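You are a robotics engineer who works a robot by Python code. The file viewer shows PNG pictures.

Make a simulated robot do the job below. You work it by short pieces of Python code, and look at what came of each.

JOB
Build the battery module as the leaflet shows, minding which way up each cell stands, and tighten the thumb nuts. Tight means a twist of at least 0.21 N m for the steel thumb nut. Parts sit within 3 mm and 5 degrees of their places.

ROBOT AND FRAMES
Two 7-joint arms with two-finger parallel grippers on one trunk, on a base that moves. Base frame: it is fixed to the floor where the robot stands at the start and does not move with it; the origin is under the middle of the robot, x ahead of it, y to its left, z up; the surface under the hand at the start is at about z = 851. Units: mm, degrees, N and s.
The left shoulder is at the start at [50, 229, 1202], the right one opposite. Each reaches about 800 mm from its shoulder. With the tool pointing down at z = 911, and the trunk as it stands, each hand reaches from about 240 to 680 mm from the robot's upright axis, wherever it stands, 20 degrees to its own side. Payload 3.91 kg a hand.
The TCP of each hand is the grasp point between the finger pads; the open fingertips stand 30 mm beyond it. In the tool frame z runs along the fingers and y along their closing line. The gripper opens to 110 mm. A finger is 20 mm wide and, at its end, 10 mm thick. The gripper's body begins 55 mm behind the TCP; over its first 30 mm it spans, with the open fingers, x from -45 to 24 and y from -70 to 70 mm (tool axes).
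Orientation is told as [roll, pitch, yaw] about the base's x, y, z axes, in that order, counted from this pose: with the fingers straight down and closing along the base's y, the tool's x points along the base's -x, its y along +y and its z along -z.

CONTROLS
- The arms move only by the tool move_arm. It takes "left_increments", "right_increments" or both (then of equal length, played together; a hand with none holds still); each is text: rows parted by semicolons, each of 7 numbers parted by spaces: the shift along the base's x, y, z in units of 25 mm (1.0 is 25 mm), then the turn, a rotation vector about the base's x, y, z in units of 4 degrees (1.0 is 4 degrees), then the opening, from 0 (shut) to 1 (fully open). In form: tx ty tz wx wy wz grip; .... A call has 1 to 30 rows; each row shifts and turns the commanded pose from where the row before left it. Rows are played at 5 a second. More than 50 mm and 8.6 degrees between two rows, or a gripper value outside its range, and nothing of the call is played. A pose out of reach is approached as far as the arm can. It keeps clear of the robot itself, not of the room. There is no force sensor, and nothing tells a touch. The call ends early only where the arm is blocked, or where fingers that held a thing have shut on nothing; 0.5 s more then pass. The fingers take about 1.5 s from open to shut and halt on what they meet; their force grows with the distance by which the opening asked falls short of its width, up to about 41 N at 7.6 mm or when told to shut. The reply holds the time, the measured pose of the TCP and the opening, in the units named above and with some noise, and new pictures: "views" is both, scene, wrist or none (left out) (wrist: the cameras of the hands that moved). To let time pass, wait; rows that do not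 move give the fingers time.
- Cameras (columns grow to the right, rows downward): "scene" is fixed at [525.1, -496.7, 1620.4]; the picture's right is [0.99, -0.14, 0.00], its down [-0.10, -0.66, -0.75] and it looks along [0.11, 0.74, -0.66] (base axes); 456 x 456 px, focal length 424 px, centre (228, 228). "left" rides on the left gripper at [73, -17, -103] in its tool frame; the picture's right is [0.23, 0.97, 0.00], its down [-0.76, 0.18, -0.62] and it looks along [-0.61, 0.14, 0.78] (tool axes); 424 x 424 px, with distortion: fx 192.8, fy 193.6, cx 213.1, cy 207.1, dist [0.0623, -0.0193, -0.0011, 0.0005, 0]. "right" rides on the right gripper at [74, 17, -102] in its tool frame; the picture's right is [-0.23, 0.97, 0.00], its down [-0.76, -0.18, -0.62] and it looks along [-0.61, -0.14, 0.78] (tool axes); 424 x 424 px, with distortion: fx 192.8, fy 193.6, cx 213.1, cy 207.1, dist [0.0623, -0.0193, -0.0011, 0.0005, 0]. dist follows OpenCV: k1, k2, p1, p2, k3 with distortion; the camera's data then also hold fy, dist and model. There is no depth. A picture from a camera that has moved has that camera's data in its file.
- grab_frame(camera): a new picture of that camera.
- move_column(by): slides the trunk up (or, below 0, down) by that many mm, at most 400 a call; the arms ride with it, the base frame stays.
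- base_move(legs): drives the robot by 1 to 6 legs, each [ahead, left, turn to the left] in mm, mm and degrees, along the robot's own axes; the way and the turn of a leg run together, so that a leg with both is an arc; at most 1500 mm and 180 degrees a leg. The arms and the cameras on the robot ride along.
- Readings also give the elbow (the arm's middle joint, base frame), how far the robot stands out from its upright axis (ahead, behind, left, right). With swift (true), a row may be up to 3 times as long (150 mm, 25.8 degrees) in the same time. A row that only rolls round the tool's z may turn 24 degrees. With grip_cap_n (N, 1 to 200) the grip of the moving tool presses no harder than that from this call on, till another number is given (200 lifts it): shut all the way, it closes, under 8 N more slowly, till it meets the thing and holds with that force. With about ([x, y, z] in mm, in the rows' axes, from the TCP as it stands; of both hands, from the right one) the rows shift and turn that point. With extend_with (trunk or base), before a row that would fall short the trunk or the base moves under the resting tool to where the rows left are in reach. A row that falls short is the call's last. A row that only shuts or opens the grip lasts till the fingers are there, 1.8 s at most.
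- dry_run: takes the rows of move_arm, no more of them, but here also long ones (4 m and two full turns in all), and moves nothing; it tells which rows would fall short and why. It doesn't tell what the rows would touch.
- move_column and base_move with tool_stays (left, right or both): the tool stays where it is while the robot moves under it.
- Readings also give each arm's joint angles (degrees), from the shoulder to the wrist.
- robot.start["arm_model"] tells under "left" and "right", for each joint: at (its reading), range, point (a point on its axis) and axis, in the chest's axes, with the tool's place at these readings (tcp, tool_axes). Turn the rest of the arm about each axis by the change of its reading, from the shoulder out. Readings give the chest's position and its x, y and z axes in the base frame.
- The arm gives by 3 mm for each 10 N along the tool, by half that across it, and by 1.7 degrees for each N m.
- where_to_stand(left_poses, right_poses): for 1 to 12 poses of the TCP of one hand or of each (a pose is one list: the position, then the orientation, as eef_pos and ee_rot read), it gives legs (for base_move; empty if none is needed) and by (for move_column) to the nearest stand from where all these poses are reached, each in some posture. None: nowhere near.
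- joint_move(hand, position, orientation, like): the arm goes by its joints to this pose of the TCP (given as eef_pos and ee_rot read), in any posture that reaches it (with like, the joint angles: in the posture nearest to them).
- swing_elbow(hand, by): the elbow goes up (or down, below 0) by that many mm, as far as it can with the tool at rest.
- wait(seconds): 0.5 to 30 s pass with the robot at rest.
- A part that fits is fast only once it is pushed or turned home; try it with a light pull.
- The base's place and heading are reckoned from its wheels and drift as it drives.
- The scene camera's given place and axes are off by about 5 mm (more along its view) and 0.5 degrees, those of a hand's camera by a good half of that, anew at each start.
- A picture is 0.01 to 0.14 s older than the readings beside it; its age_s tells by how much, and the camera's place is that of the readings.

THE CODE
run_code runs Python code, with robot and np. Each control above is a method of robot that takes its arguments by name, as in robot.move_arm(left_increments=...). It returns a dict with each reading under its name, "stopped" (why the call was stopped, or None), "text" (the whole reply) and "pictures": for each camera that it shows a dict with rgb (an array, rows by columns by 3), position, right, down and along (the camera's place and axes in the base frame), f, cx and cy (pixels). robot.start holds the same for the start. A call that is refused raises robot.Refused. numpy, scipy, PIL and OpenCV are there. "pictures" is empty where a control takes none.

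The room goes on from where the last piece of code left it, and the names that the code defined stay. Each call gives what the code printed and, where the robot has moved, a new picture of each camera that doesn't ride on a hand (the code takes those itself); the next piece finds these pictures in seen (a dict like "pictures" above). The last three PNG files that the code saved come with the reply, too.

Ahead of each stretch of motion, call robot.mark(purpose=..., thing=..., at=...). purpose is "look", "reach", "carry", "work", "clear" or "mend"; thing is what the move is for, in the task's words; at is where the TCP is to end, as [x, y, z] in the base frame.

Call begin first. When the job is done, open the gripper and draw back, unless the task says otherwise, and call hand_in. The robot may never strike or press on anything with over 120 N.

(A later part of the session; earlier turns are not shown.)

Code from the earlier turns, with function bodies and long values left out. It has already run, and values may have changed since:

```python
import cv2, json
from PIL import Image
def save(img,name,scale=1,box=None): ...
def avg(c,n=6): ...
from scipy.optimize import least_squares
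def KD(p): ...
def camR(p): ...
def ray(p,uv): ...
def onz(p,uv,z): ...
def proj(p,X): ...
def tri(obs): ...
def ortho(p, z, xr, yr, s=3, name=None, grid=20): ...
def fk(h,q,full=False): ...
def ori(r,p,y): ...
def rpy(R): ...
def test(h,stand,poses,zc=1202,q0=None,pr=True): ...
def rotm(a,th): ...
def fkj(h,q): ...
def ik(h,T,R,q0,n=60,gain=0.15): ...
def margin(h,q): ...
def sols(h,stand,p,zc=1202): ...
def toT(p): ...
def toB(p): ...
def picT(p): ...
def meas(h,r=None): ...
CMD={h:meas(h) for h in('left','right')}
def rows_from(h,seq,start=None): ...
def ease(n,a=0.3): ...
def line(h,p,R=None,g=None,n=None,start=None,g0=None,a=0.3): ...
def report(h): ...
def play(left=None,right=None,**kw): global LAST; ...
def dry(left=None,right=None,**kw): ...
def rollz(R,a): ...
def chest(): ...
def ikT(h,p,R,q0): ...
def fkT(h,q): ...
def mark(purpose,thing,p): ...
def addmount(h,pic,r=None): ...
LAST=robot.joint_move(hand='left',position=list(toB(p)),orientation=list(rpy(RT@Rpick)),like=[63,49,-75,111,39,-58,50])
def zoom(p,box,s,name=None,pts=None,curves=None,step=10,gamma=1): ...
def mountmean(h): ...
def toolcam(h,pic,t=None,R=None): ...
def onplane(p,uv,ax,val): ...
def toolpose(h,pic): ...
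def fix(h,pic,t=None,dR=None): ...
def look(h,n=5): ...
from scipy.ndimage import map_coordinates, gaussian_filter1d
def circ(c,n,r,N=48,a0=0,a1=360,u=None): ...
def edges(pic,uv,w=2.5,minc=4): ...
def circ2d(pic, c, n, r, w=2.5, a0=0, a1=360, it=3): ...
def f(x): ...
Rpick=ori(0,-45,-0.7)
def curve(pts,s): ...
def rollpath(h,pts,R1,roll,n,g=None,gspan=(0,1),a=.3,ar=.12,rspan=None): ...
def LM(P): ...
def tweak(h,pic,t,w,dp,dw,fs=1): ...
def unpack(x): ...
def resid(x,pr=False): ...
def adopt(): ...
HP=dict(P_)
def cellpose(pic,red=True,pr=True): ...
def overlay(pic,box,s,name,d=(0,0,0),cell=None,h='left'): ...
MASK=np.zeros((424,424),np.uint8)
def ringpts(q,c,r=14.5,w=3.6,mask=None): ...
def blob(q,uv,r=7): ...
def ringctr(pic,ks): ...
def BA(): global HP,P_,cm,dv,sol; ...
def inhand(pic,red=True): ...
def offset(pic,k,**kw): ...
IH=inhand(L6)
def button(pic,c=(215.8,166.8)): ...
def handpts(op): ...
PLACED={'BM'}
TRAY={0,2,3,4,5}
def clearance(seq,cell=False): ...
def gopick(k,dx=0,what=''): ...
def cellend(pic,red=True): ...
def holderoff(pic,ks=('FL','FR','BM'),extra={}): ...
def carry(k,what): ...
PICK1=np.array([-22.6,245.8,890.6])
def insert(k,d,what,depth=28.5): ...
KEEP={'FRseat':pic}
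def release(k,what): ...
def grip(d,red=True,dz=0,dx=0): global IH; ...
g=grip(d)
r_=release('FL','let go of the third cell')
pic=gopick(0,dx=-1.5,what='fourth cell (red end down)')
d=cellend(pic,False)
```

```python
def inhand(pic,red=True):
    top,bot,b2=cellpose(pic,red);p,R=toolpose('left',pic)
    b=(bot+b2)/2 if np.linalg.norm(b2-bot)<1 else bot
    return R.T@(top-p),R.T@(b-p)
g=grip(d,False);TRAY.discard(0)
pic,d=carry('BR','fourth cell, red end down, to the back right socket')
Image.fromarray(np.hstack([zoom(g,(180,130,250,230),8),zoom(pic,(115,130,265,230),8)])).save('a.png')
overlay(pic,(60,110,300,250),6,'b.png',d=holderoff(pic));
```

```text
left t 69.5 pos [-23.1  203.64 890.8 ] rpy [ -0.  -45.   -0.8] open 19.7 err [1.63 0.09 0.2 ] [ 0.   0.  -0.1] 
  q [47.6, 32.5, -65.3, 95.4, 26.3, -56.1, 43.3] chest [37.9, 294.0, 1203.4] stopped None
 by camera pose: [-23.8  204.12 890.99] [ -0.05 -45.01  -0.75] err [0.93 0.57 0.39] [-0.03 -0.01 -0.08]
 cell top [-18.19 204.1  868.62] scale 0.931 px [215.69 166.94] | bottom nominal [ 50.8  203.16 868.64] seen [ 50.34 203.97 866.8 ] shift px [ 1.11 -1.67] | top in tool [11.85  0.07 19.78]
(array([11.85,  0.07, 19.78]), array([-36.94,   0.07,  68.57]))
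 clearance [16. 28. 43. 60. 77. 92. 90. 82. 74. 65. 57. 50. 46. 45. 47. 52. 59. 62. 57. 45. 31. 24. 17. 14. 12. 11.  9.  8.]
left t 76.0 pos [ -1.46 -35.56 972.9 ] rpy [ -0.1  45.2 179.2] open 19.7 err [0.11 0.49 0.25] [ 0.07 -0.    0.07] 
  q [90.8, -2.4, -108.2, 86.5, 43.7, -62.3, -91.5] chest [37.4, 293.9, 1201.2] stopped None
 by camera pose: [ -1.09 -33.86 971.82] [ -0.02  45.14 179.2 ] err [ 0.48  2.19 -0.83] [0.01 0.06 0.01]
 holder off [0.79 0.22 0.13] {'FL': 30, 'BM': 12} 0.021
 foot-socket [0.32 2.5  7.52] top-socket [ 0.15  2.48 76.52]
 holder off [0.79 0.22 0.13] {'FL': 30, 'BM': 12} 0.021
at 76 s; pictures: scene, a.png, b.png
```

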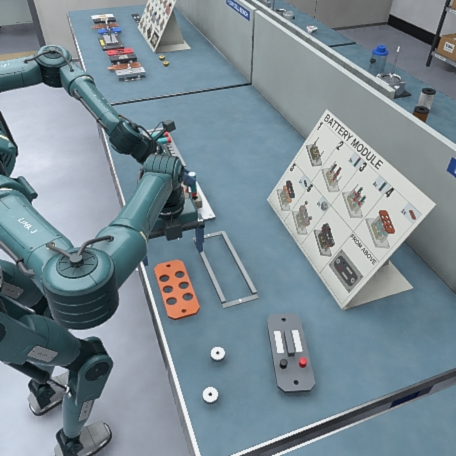

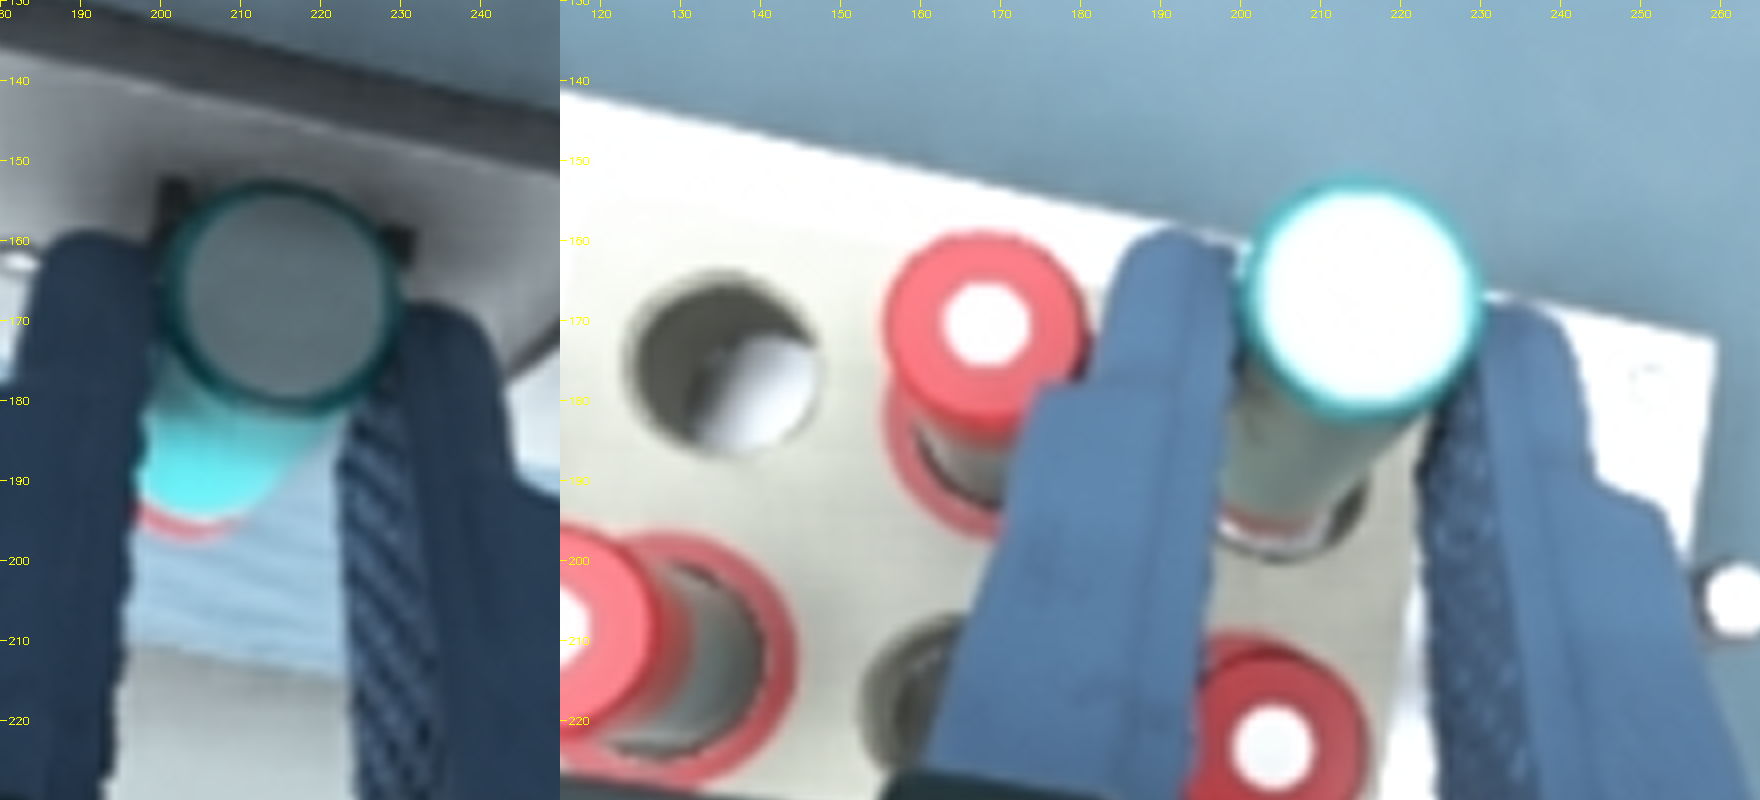

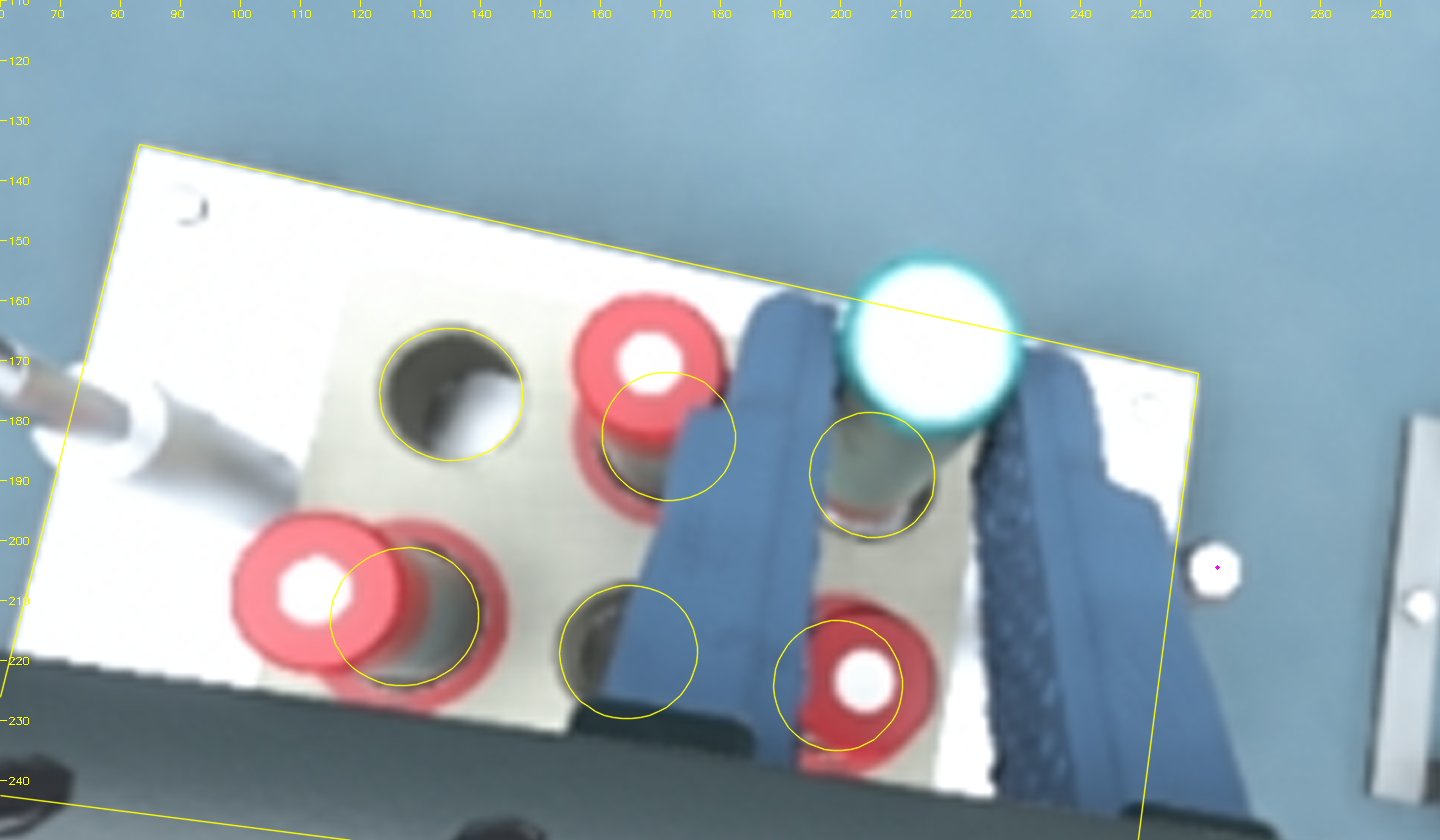

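```python
def torim(k,d):
    play(left=line('left',CMD['left'][0]+[-d[0],-d[1],2.5-d[2]],n=2))
    pic=look('left');return pic,offset(pic,k)
pic,d=torim('BR',d)
assert np.hypot(d[0],d[1])<1.3
pic,d=insert('BR',d*[.7,.7,1],'',depth=27)
zoom(pic,(60,110,310,250),6,'b.png');
```

```text
left t 76.9 pos [ -1.84 -39.78 967.1 ] rpy [ -0.2  45.2 179.1] open 19.7 err [ 0.05 -1.22 -0.53] [ 0.14 -0.    0.04] 
  q [90.9, -3.4, -109.5, 85.8, 43.6, -61.7, -90.3] chest [36.9, 294.1, 1203.6] stopped None
 by camera pose: [ -2.55 -37.32 967.39] [ -0.15  45.15 179.14] err [-0.66  1.23 -0.24] [0.11 0.05 0.04]
 holder off [-0.09  0.12  0.49] {'FL': 29, 'BM': 15} 0.037
 foot-socket [-0.24 -0.73  2.73] top-socket [-0.43 -0.85 71.73]
 clearance [4. 3. 3. 3. 3. 2. 1. 0.]
left t 78.5 pos [ -1.04 -38.41 937.7 ] rpy [ -0.2  45.3 179.2] open 19.7 err [ 0.68 -0.37  0.8 ] [ 0.14 -0.1   0.14] 
  q [87.4, -4.2, -111.5, 83.6, 39.9, -60.1, -88.7] chest [36.5, 294.1, 1203.6] stopped None
 by camera pose: [ -1.78 -38.16 938.26] [ -0.19  45.36 179.1 ] err [-0.06 -0.12  1.36] [ 0.13 -0.16  0.03]
 holder off [ 0.36 -0.56  0.05] {'FL': 31, 'BM': 18} 0.051
 foot-socket [  0.34  -0.86 -25.87] top-socket [-0.09 -1.01 43.12]
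at 79 s; pictures: scene, b.png
```

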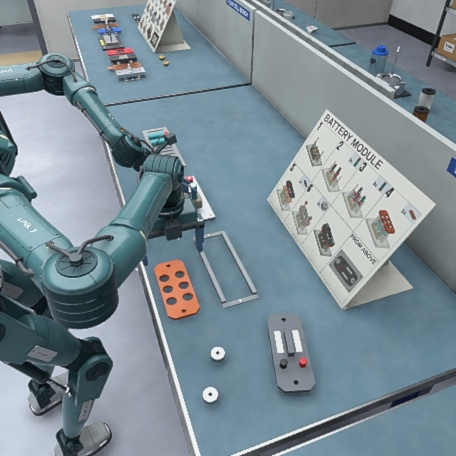

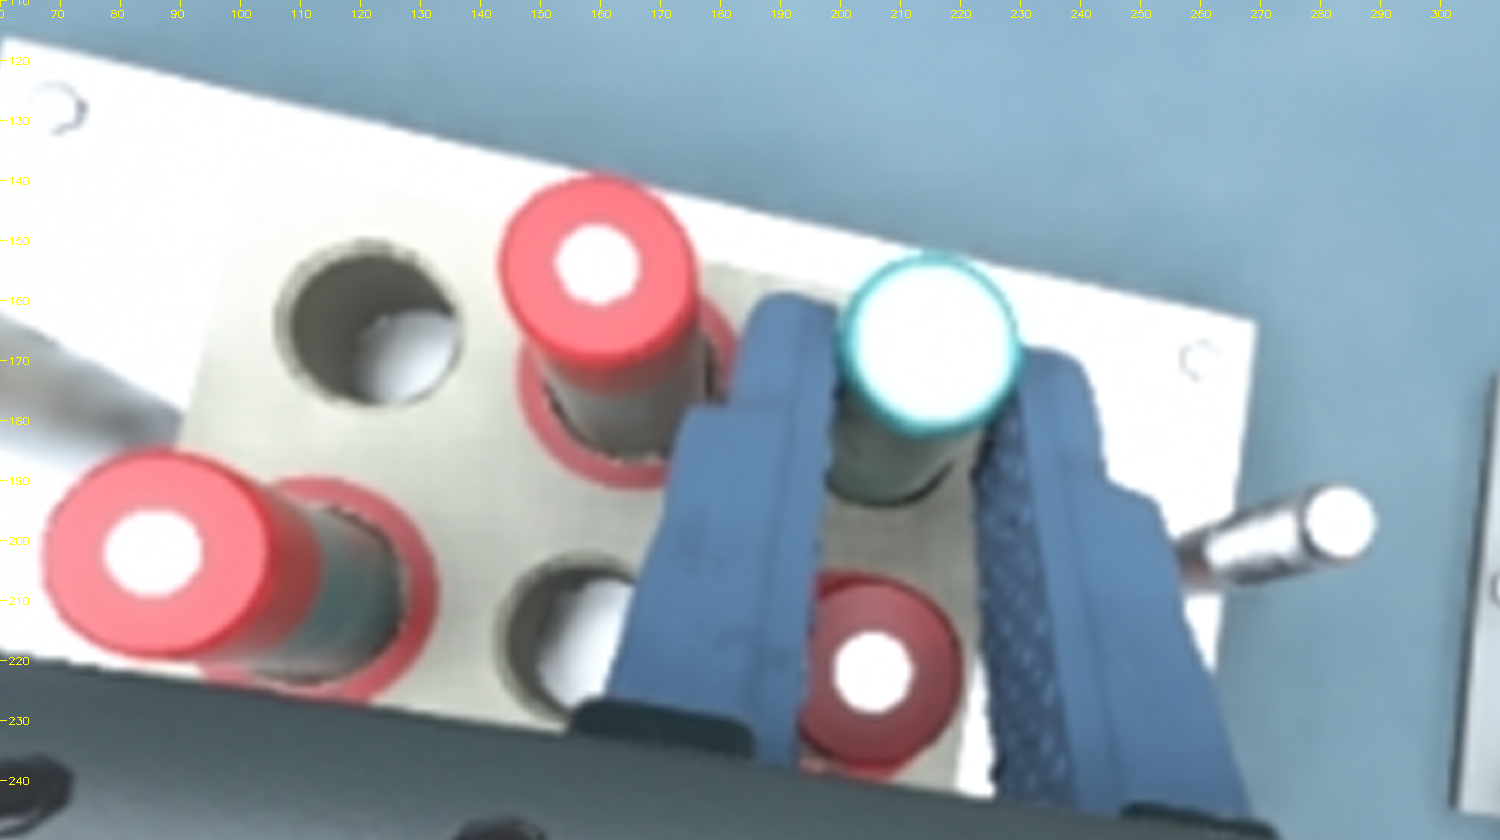

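```python
r_=release('BR','let go of the fourth cell')
def gopick(k,dx=0,what=''):
    t=PICK1+(k-1)*np.array([.63,42.0,0])+[dx,0,0];p0=CMD['left'][0]
    s=rollpath('left',[p0+[0,0,40],(p0[0],p0[1],1045),(-20,max(p0[1]+110,130),1045),t+[0,0,125],t+[0,0,45],t],Rpick,-180,30,a=.15,ar=.08,rspan=(3,26))
    s=[(p,R,g if i<9 else 32/110) for i,(p,R,g) in enumerate(s)]
    clearance(s);assert clearance(s[4:])>2
    mark('reach',what,t);play(left=s)
    pic=look('left');return pic
zoom(r_,(60,110,310,250),6,'b.png')
pic=gopick(3,dx=-1,what='fifth cell (red end down)');d=cellend(pic,False)
zoom(pic,(150,130,290,230),6,'a.png');
```

```text
left t 79.1 pos [ -1.71 -38.68 935.1 ] rpy [ -0.3  45.3 179.2] open 28.6 err [ 0.01 -0.64 -1.8 ] [ 0.21 -0.1   0.21] 
  q [87.3, -4.3, -111.7, 83.5, 39.7, -60.0, -88.5] chest [36.9, 294.1, 1203.5] stopped None
 by camera pose: [ -0.88 -38.09 935.28] [ -0.27  45.45 179.05] err [ 0.85 -0.05 -1.62] [ 0.18 -0.25  0.04]
 clearance [  0.   0.   0.   5.  14.  34.  56.  56.  47.  41.  40.  44.  53.  64.  78.  93. 108. 125. 127. 123. 115. 100.  83.  64.  44.  24.  11.   5.   5.
   5.]
 clearance [ 14.  34.  56.  56.  47.  41.  40.  44.  53.  64.  78.  93. 108. 125. 127. 123. 115. 100.  83.  64.  44.  24.  11.   5.   5.   5.]
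left t 85.4 pos [-22.18 329.76 889.6 ] rpy [ -0.1 -45.1  -0.9] open 31.5 err [ 0.16 -0.04 -1.  ] [-0.07 -0.1  -0.27] 
  q [50.9, 44.0, -64.7, 86.5, 44.8, -42.5, 26.4] chest [35.9, 293.0, 1201.7] stopped None
 by camera pose: [-23.06 329.71 888.73] [ -0.12 -45.04  -0.86] err [-0.72 -0.09 -1.87] [-0.09 -0.04 -0.24]
 cell end rel. to first grasp [0.  1.4 1.5] scale 1.014 rms 0.11
at 85 s; pictures: scene, b.png, a.png
```

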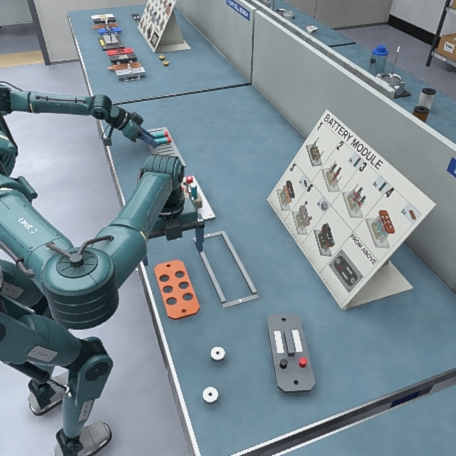

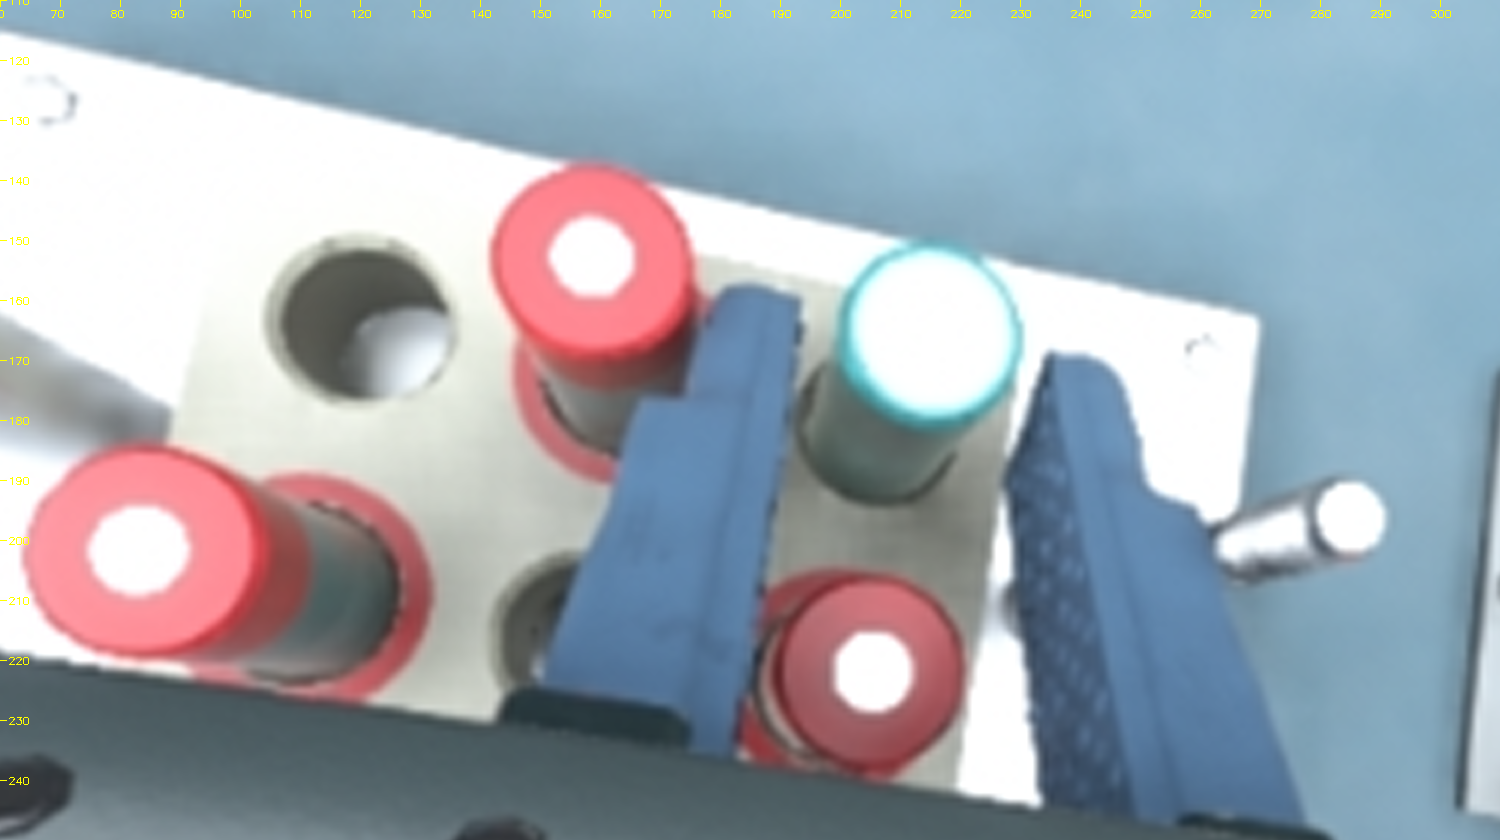

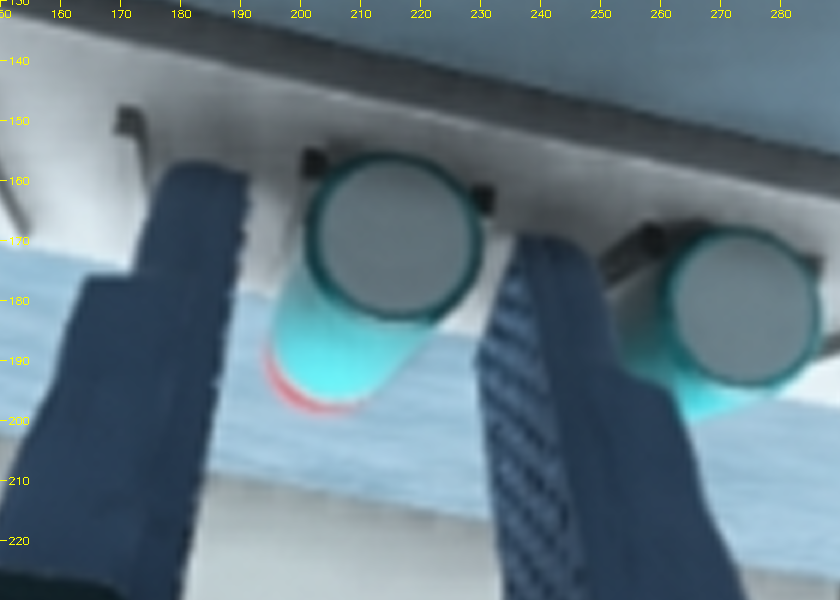

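```python
g=grip(d-[0,.2,0],False,dz=2.6);TRAY.discard(3)
pic,d=carry('BL','fifth cell, red end down, to the back left socket')
Image.fromarray(np.hstack([zoom(g,(180,130,250,230),8),zoom(pic,(165,130,315,230),8)])).save('a.png')
overlay(pic,(110,110,350,260),6,'b.png',d=holderoff(pic));
```

```text
left t 86.2 pos [-21.56 329.32 892.4 ] rpy [  0.  -45.   -0.6] open 19.8 err [ 0.78 -1.44 -0.8 ] [0.  0.  0.1] 
  q [51.1, 44.1, -64.5, 86.8, 44.8, -43.2, 26.7] chest [35.9, 293.1, 1201.7] stopped None
 by camera pose: [-21.58 329.96 891.61] [ -0.05 -44.98  -0.65] err [ 0.76 -0.8  -1.59] [-0.04  0.02  0.02]
 cell top [-15.87 330.01 869.61] scale 0.929 px [215.64 167.54] | bottom nominal [ 53.13 329.18 869.59] seen [ 52.69 329.53 867.75] shift px [ 0.66 -1.74] | top in tool [11.51  0.12 19.6 ]
(array([11.51,  0.12, 19.6 ]), array([-37.28,   0.12,  68.39]))
 clearance [ 16.  25.  41.  62.  83. 101. 113. 123. 130. 135. 125. 108.  92.  77.  64.  52.  43.  36.  33.  30.  28.  26.  20.  16.  12.  10.   8.   7.]
left t 92.5 pos [ -1.75  35.83 971.6 ] rpy [  0.   45.2 179.1] open 19.8 err [-1.47 -0.4  -1.16] [-0.  -0.  -0.1] 
  q [88.2, 10.1, -105.5, 93.1, 40.2, -60.5, -97.1] chest [36.3, 294.2, 1202.6] stopped None
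 by camera pose: [ -1.01  37.09 971.45] [  0.    45.22 179.09] err [-0.74  0.86 -1.32] [-0.   -0.02 -0.11]
 holder off [ 0.47  0.89 -0.01] {'FR': 5} 0.032
 foot-socket [-0.48  0.42  7.2 ] top-socket [-0.75  0.43 76.2 ]
 holder off [ 0.47  0.89 -0.01] {'FR': 5} 0.032
at 93 s; pictures: scene, a.png, b.png
```

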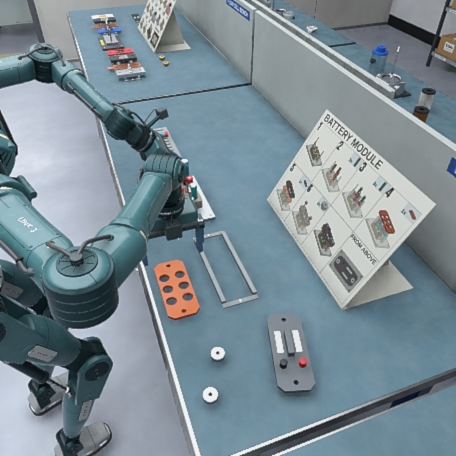

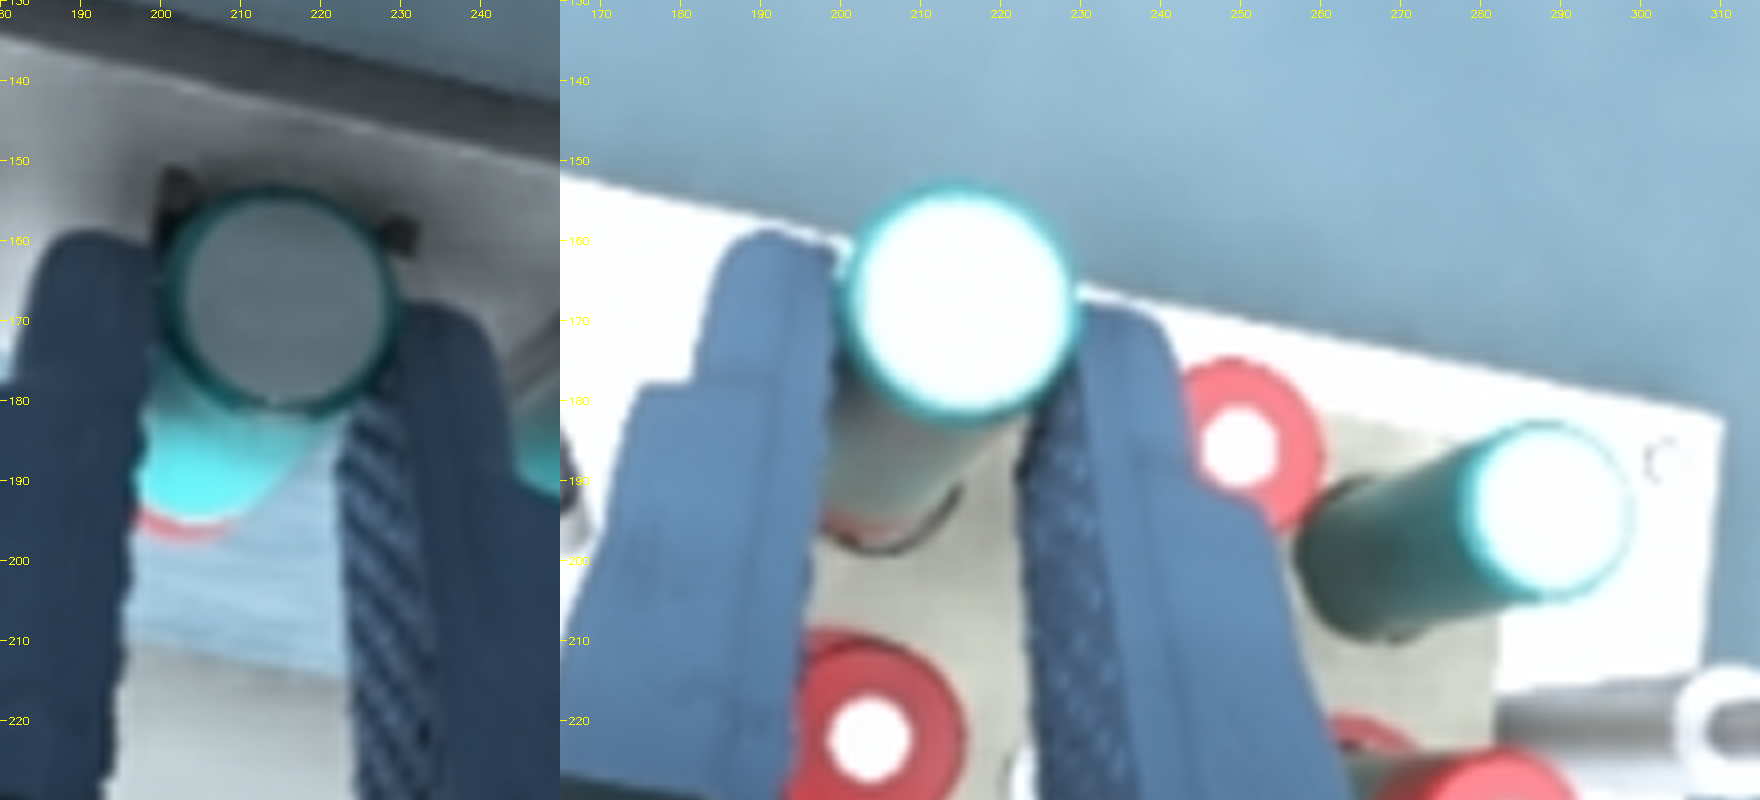

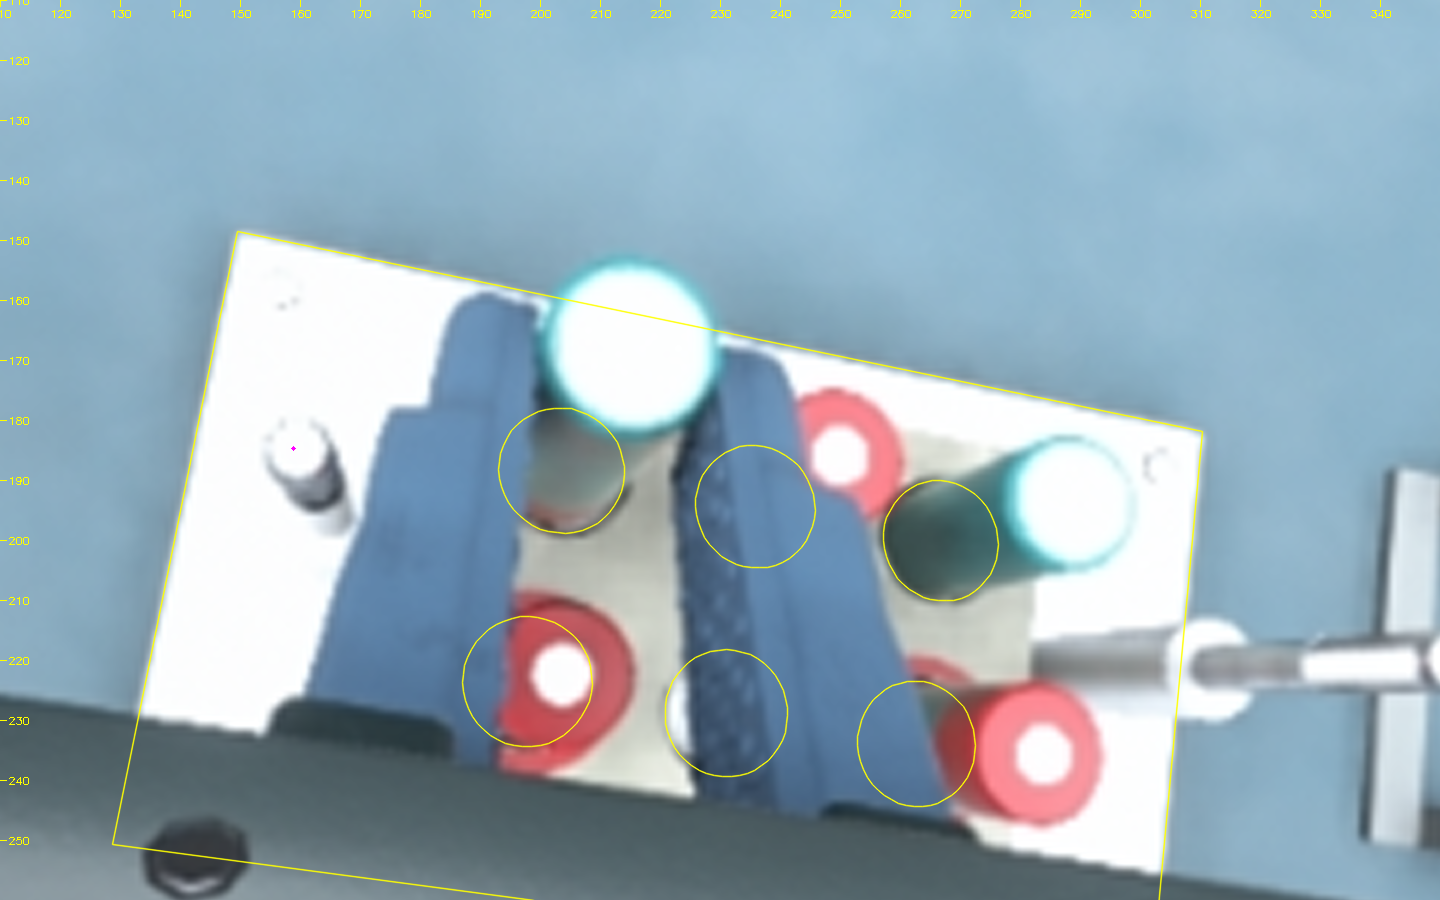

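```python
def holderoff(pic,ks=('FL','FR','BM'),extra={}):
    q=fix('left',pic);lm=LM(HP);m=MASK.copy()
    for k in PLACED:
        c=lm['h'+k];uv=proj(q,np.r_[circ(c,(0,0,1),10.5),circ(np.r_[c[:2],932],(0,0,1),11.8)])
        cv2.fillConvexPoly(m,cv2.convexHull(np.int32(np.round(uv))),1)
    m2=m.copy()
    for k in('sL','sR'):
        uv=proj(q,np.r_[circ(lm[k],(0,0,1),6),circ(np.r_[lm[k][:2],915],(0,0,1),10),circ(np.r_[lm[k][:2],863],(0,0,1),9)])
        cv2.fillConvexPoly(m2,cv2.convexHull(np.int32(np.round(uv))),1)
    m2=cv2.dilate(m2,np.ones((7,7),np.uint8))
    x=np.zeros(3)
    for it in range(2):
        U={k:ringpts(q,lm['h'+k]+x,14.15,mask=m) for k in ks};U={k:u for k,u in U.items() if len(u)>3}
        Ls=[]
        for a,b in(('pFL','pBL'),('pBL','pBR'),('pBR','pFR'),('pFR','pFL')):
            uv=proj(q,lm[a]+x+np.linspace(.05,.95,24)[:,None]*(lm[b]-lm[a]));E,N,ok=edges(q,uv,2.5,15)
            ok&=map_coordinates(m2,[uv[:,1],uv[:,0]],order=0)==0
            t=(lm[b]-lm[a])[:2];n=np.array([t[1],-t[0]])/np.linalg.norm(t)
            if ok.sum()>2:Ls.append((E[ok],lm[a][:2],n))
        def f(x):
            o=[np.linalg.norm(onz(q,U[k],HP['zt']+x[2])[:,:2]-lm['h'+k][:2]-x[:2],axis=1)-14.15 for k in U]
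            o+=[.6*(onz(q,E,HP['zp']+x[2])[:,:2]-a-x[:2])@n for E,a,n in Ls]
            return np.concatenate(o+[x*[.05,.05,.3]])
        s=least_squares(f,x,loss='soft_l1',f_scale=.15);x=s.x
    print(' holder off',s.x,{k:len(U[k]) for k in U},[len(l[0]) for l in Ls],np.abs(s.fun).mean().round(3));return s.x
offset(KEEP['FLhover'],'FL')
d=offset(pic,'BL');KEEP['BLhover']=pic
assert np.hypot(d[0],d[1])<1.6
pic,d=insert('BL',d*[.8,.9,1],'',depth=27.5)
zoom(pic,(100,110,390,260),5.5,'b.png');
```

```text
holder off [0.12 1.11 0.77] {'FL': 9, 'FR': 25, 'BM': 12} [24, 9, 15, 10] 0.114
 foot-socket [-1.34  0.95  7.65] top-socket [-1.48  0.96 76.65]
 holder off [0.39 0.85 0.35] {'FR': 5} [19, 12, 10] 0.082
 foot-socket [-0.4   0.46  6.84] top-socket [-0.67  0.47 75.84]
 clearance [6. 5. 4. 4. 4. 3. 2. 1.]
left t 94.4 pos [ -0.27  35.11 938.1 ] rpy [  0.3  45.2 179.2] open 19.8 err [-0.31 -0.71  0.68] [-0.21  0.   -0.21] 
  q [84.4, 9.1, -107.3, 90.4, 36.1, -58.4, -95.4] chest [36.2, 294.0, 1202.6] stopped None
 by camera pose: [  0.23  36.46 938.57] [  0.13  45.22 179.22] err [0.18 0.64 1.15] [-0.09 -0.02 -0.07]
 holder off [0.67 1.35 0.84] {'FR': 17} [15, 13] 0.088
 foot-socket [  0.56  -0.77 -26.53] top-socket [ 0.3  -0.66 42.47]
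at 94 s; pictures: scene, b.png
```

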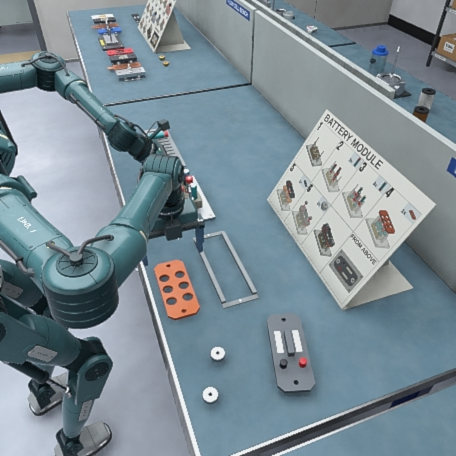

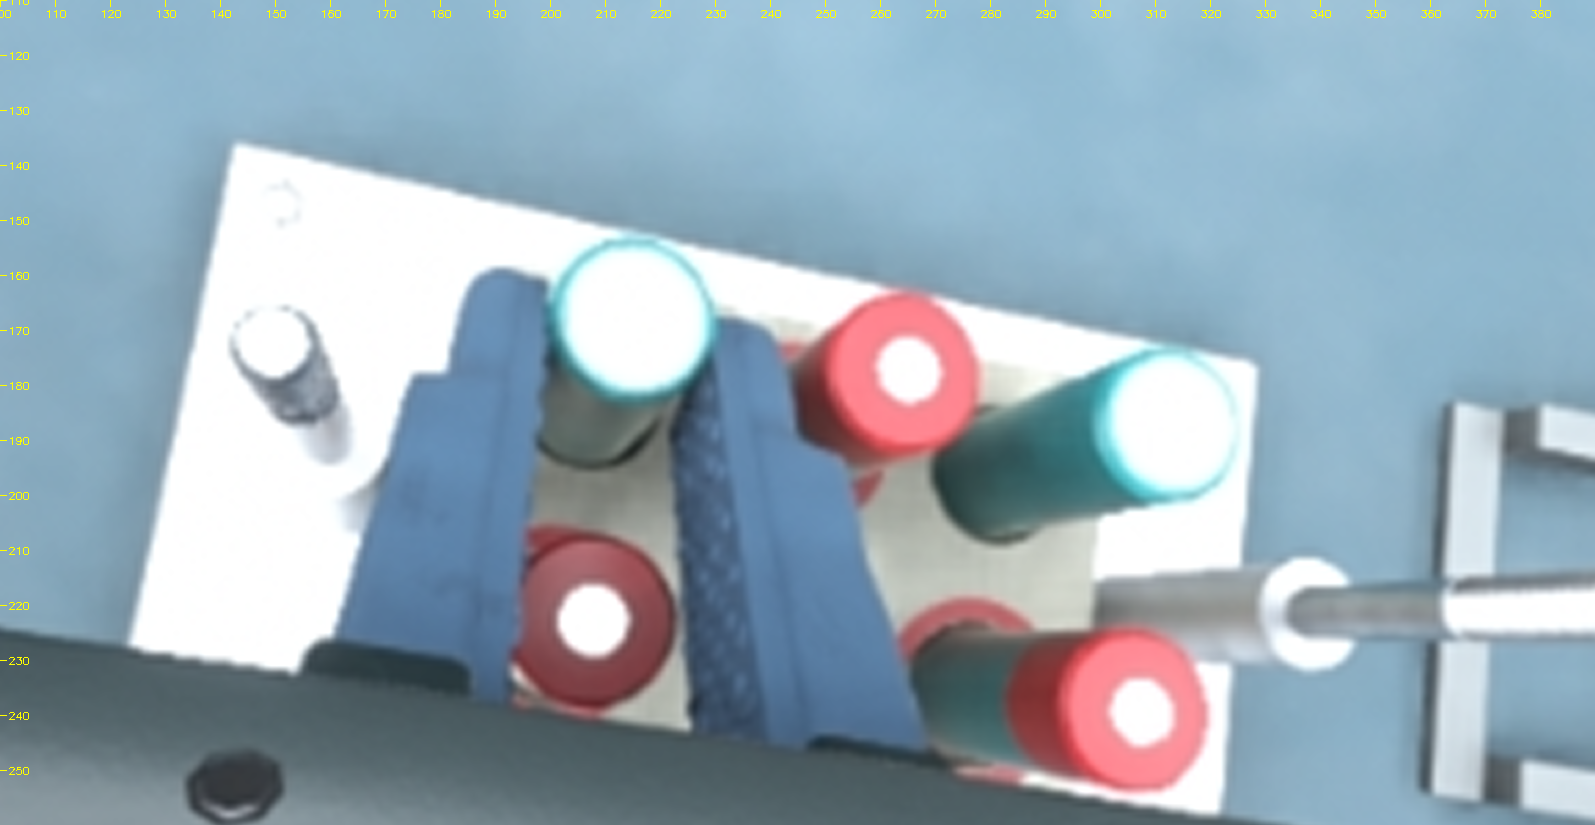

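```python
r_=release('BL','let go of the fifth cell')
PICK1=np.array([-22.6,246.0,891.3])
pic=gopick(4,what='sixth cell (red end down)');d=cellend(pic,False)
Image.fromarray(np.hstack([zoom(r_,(120,130,330,280),4),zoom(pic,(150,130,290,230),6)])).save('a.png')
```

```text
left t 94.9 pos [ -0.06  36.09 938.1 ] rpy [  0.2  45.3 179.2] open 28.7 err [-0.1   0.27  0.68] [-0.14 -0.1  -0.14] 
  q [84.4, 9.1, -107.3, 90.5, 36.0, -58.4, -95.3] chest [36.3, 294.1, 1202.6] stopped None
 by camera pose: [  0.29  37.   938.38] [  0.11  45.24 179.25] err [0.25 1.18 0.95] [-0.08 -0.04 -0.03]
 clearance [  0.   0.   0.   4.   7.  16.  29.  39.  48.  58.  69.  83.  97. 112. 126. 135. 131. 128. 123. 118. 110.  95.  78.  61.  41.  23.  11.   5.   5.
   5.]
 clearance [  7.  16.  29.  39.  48.  58.  69.  83.  97. 112. 126. 135. 131. 128. 123. 118. 110.  95.  78.  61.  41.  23.  11.   5.   5.   5.]
left t 101.4 pos [-21.75 373.51 892.6 ] rpy [ -0.1 -45.1  -0.4] open 31.6 err [-1.04  1.51  1.3 ] [-0.07 -0.1   0.23] 
  q [50.7, 45.5, -61.5, 81.2, 52.8, -40.5, 16.3] chest [36.4, 293.2, 1202.3] stopped None
 by camera pose: [-21.69 372.31 893.25] [ -0.2  -45.1   -0.42] err [-0.98  0.31  1.95] [-0.14 -0.1   0.13]
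 cell end rel. to first grasp [ 0.    0.19 -2.59] scale 1.01 rms 0.17
at 101 s; pictures: scene, a.png
```

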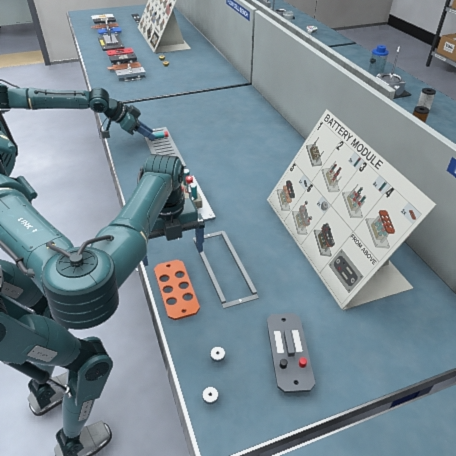

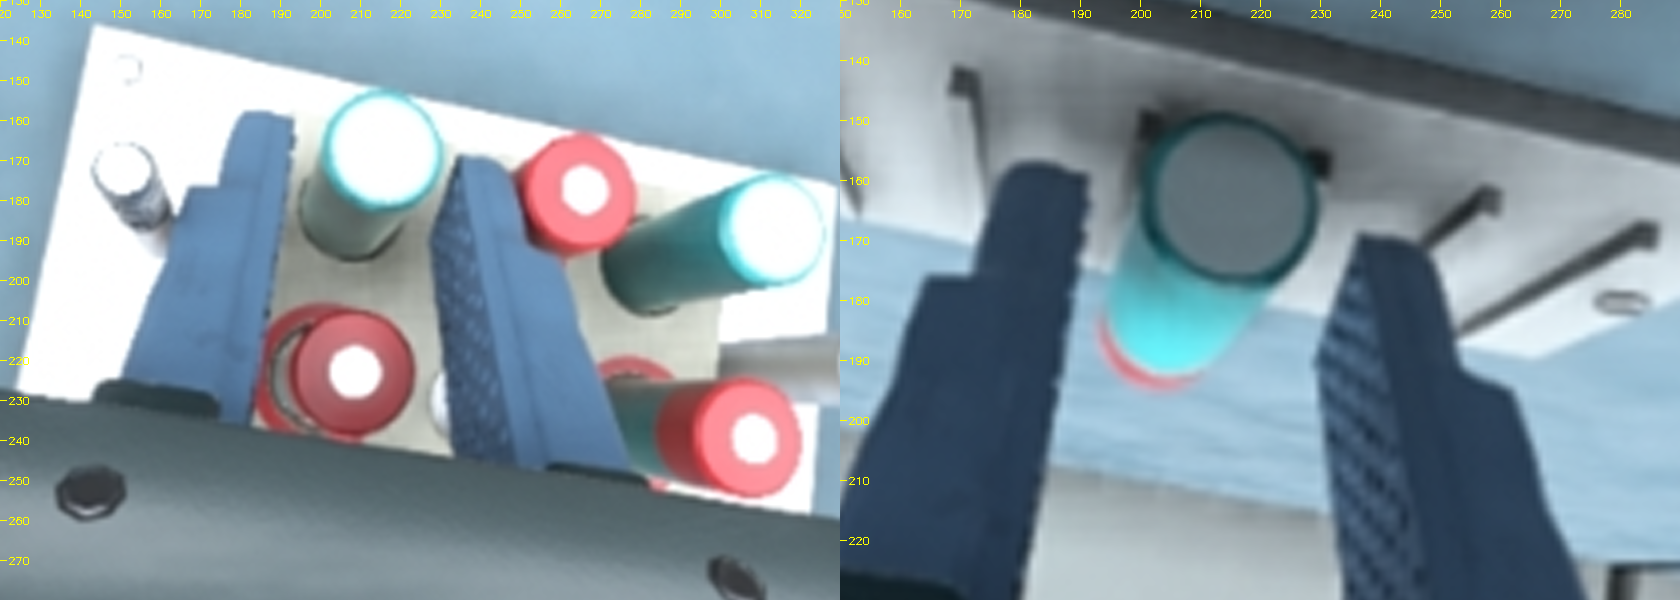

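```python
g=grip(d,False,dz=-1.7);TRAY.discard(4)
pic,d=carry('FM','sixth cell, red end down, to the front middle socket');KEEP['FMhover']=pic
Image.fromarray(np.hstack([zoom(g,(180,130,250,230),8),zoom(pic,(135,120,285,220),8)])).save('a.png')
overlay(pic,(80,90,330,250),6,'b.png',d=holderoff(pic));
```

```text
left t 102.0 pos [-20.77 371.36 890.9 ] rpy [ -0.1 -45.1  -0.4] open 19.7 err [-0.06 -0.79  1.3 ] [-0.07 -0.1   0.23] 
  q [50.4, 45.4, -61.5, 81.2, 52.4, -40.2, 16.5] chest [36.3, 293.1, 1202.4] stopped None
 by camera pose: [-21.56 371.32 889.42] [ -0.28 -45.23  -0.33] err [-0.85 -0.83 -0.18] [-0.2  -0.23  0.17]
 cell top [-15.85 371.15 867.08] scale 0.926 px [215.56 166.93] | bottom nominal [ 53.15 370.51 867.36] seen [ 52.64 371.55 865.43] shift px [ 1.35 -1.73] | top in tool [11.84 -0.04 19.79]
(array([11.84, -0.04, 19.79]), array([-36.95,  -0.04,  68.58]))
 clearance [ 19.  34.  53.  73.  92. 107. 118. 126. 131. 135. 131. 111.  92.  74.  59.  46.  37.  34.  34.  41.  49.  40.  23.  14.  15.  15.  14.  13.]
left t 108.3 pos [-39.19  -0.73 972.4 ] rpy [ -0.1  45.3 179.2] open 19.7 err [-0.19 -1.18 -0.26] [ 0.07 -0.1   0.07] 
  q [87.8, 6.7, -105.7, 99.3, 37.7, -67.9, -90.1] chest [36.9, 293.8, 1204.6] stopped None
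 by camera pose: [-38.2   -0.93 971.03] [ -0.13  45.24 179.26] err [ 0.8  -1.38 -1.64] [ 0.09 -0.04  0.16]
 holder off [ 1.37 -0.2   0.06] {'FL': 5, 'BM': 7} [14, 8, 15, 10] 0.13
 foot-socket [ 0.18 -0.49  6.81] top-socket [-0.11 -0.6  75.81]
 holder off [ 1.37 -0.2   0.06] {'FL': 5, 'BM': 7} [14, 8, 15, 10] 0.13
at 108 s; pictures: scene, a.png, b.png
```

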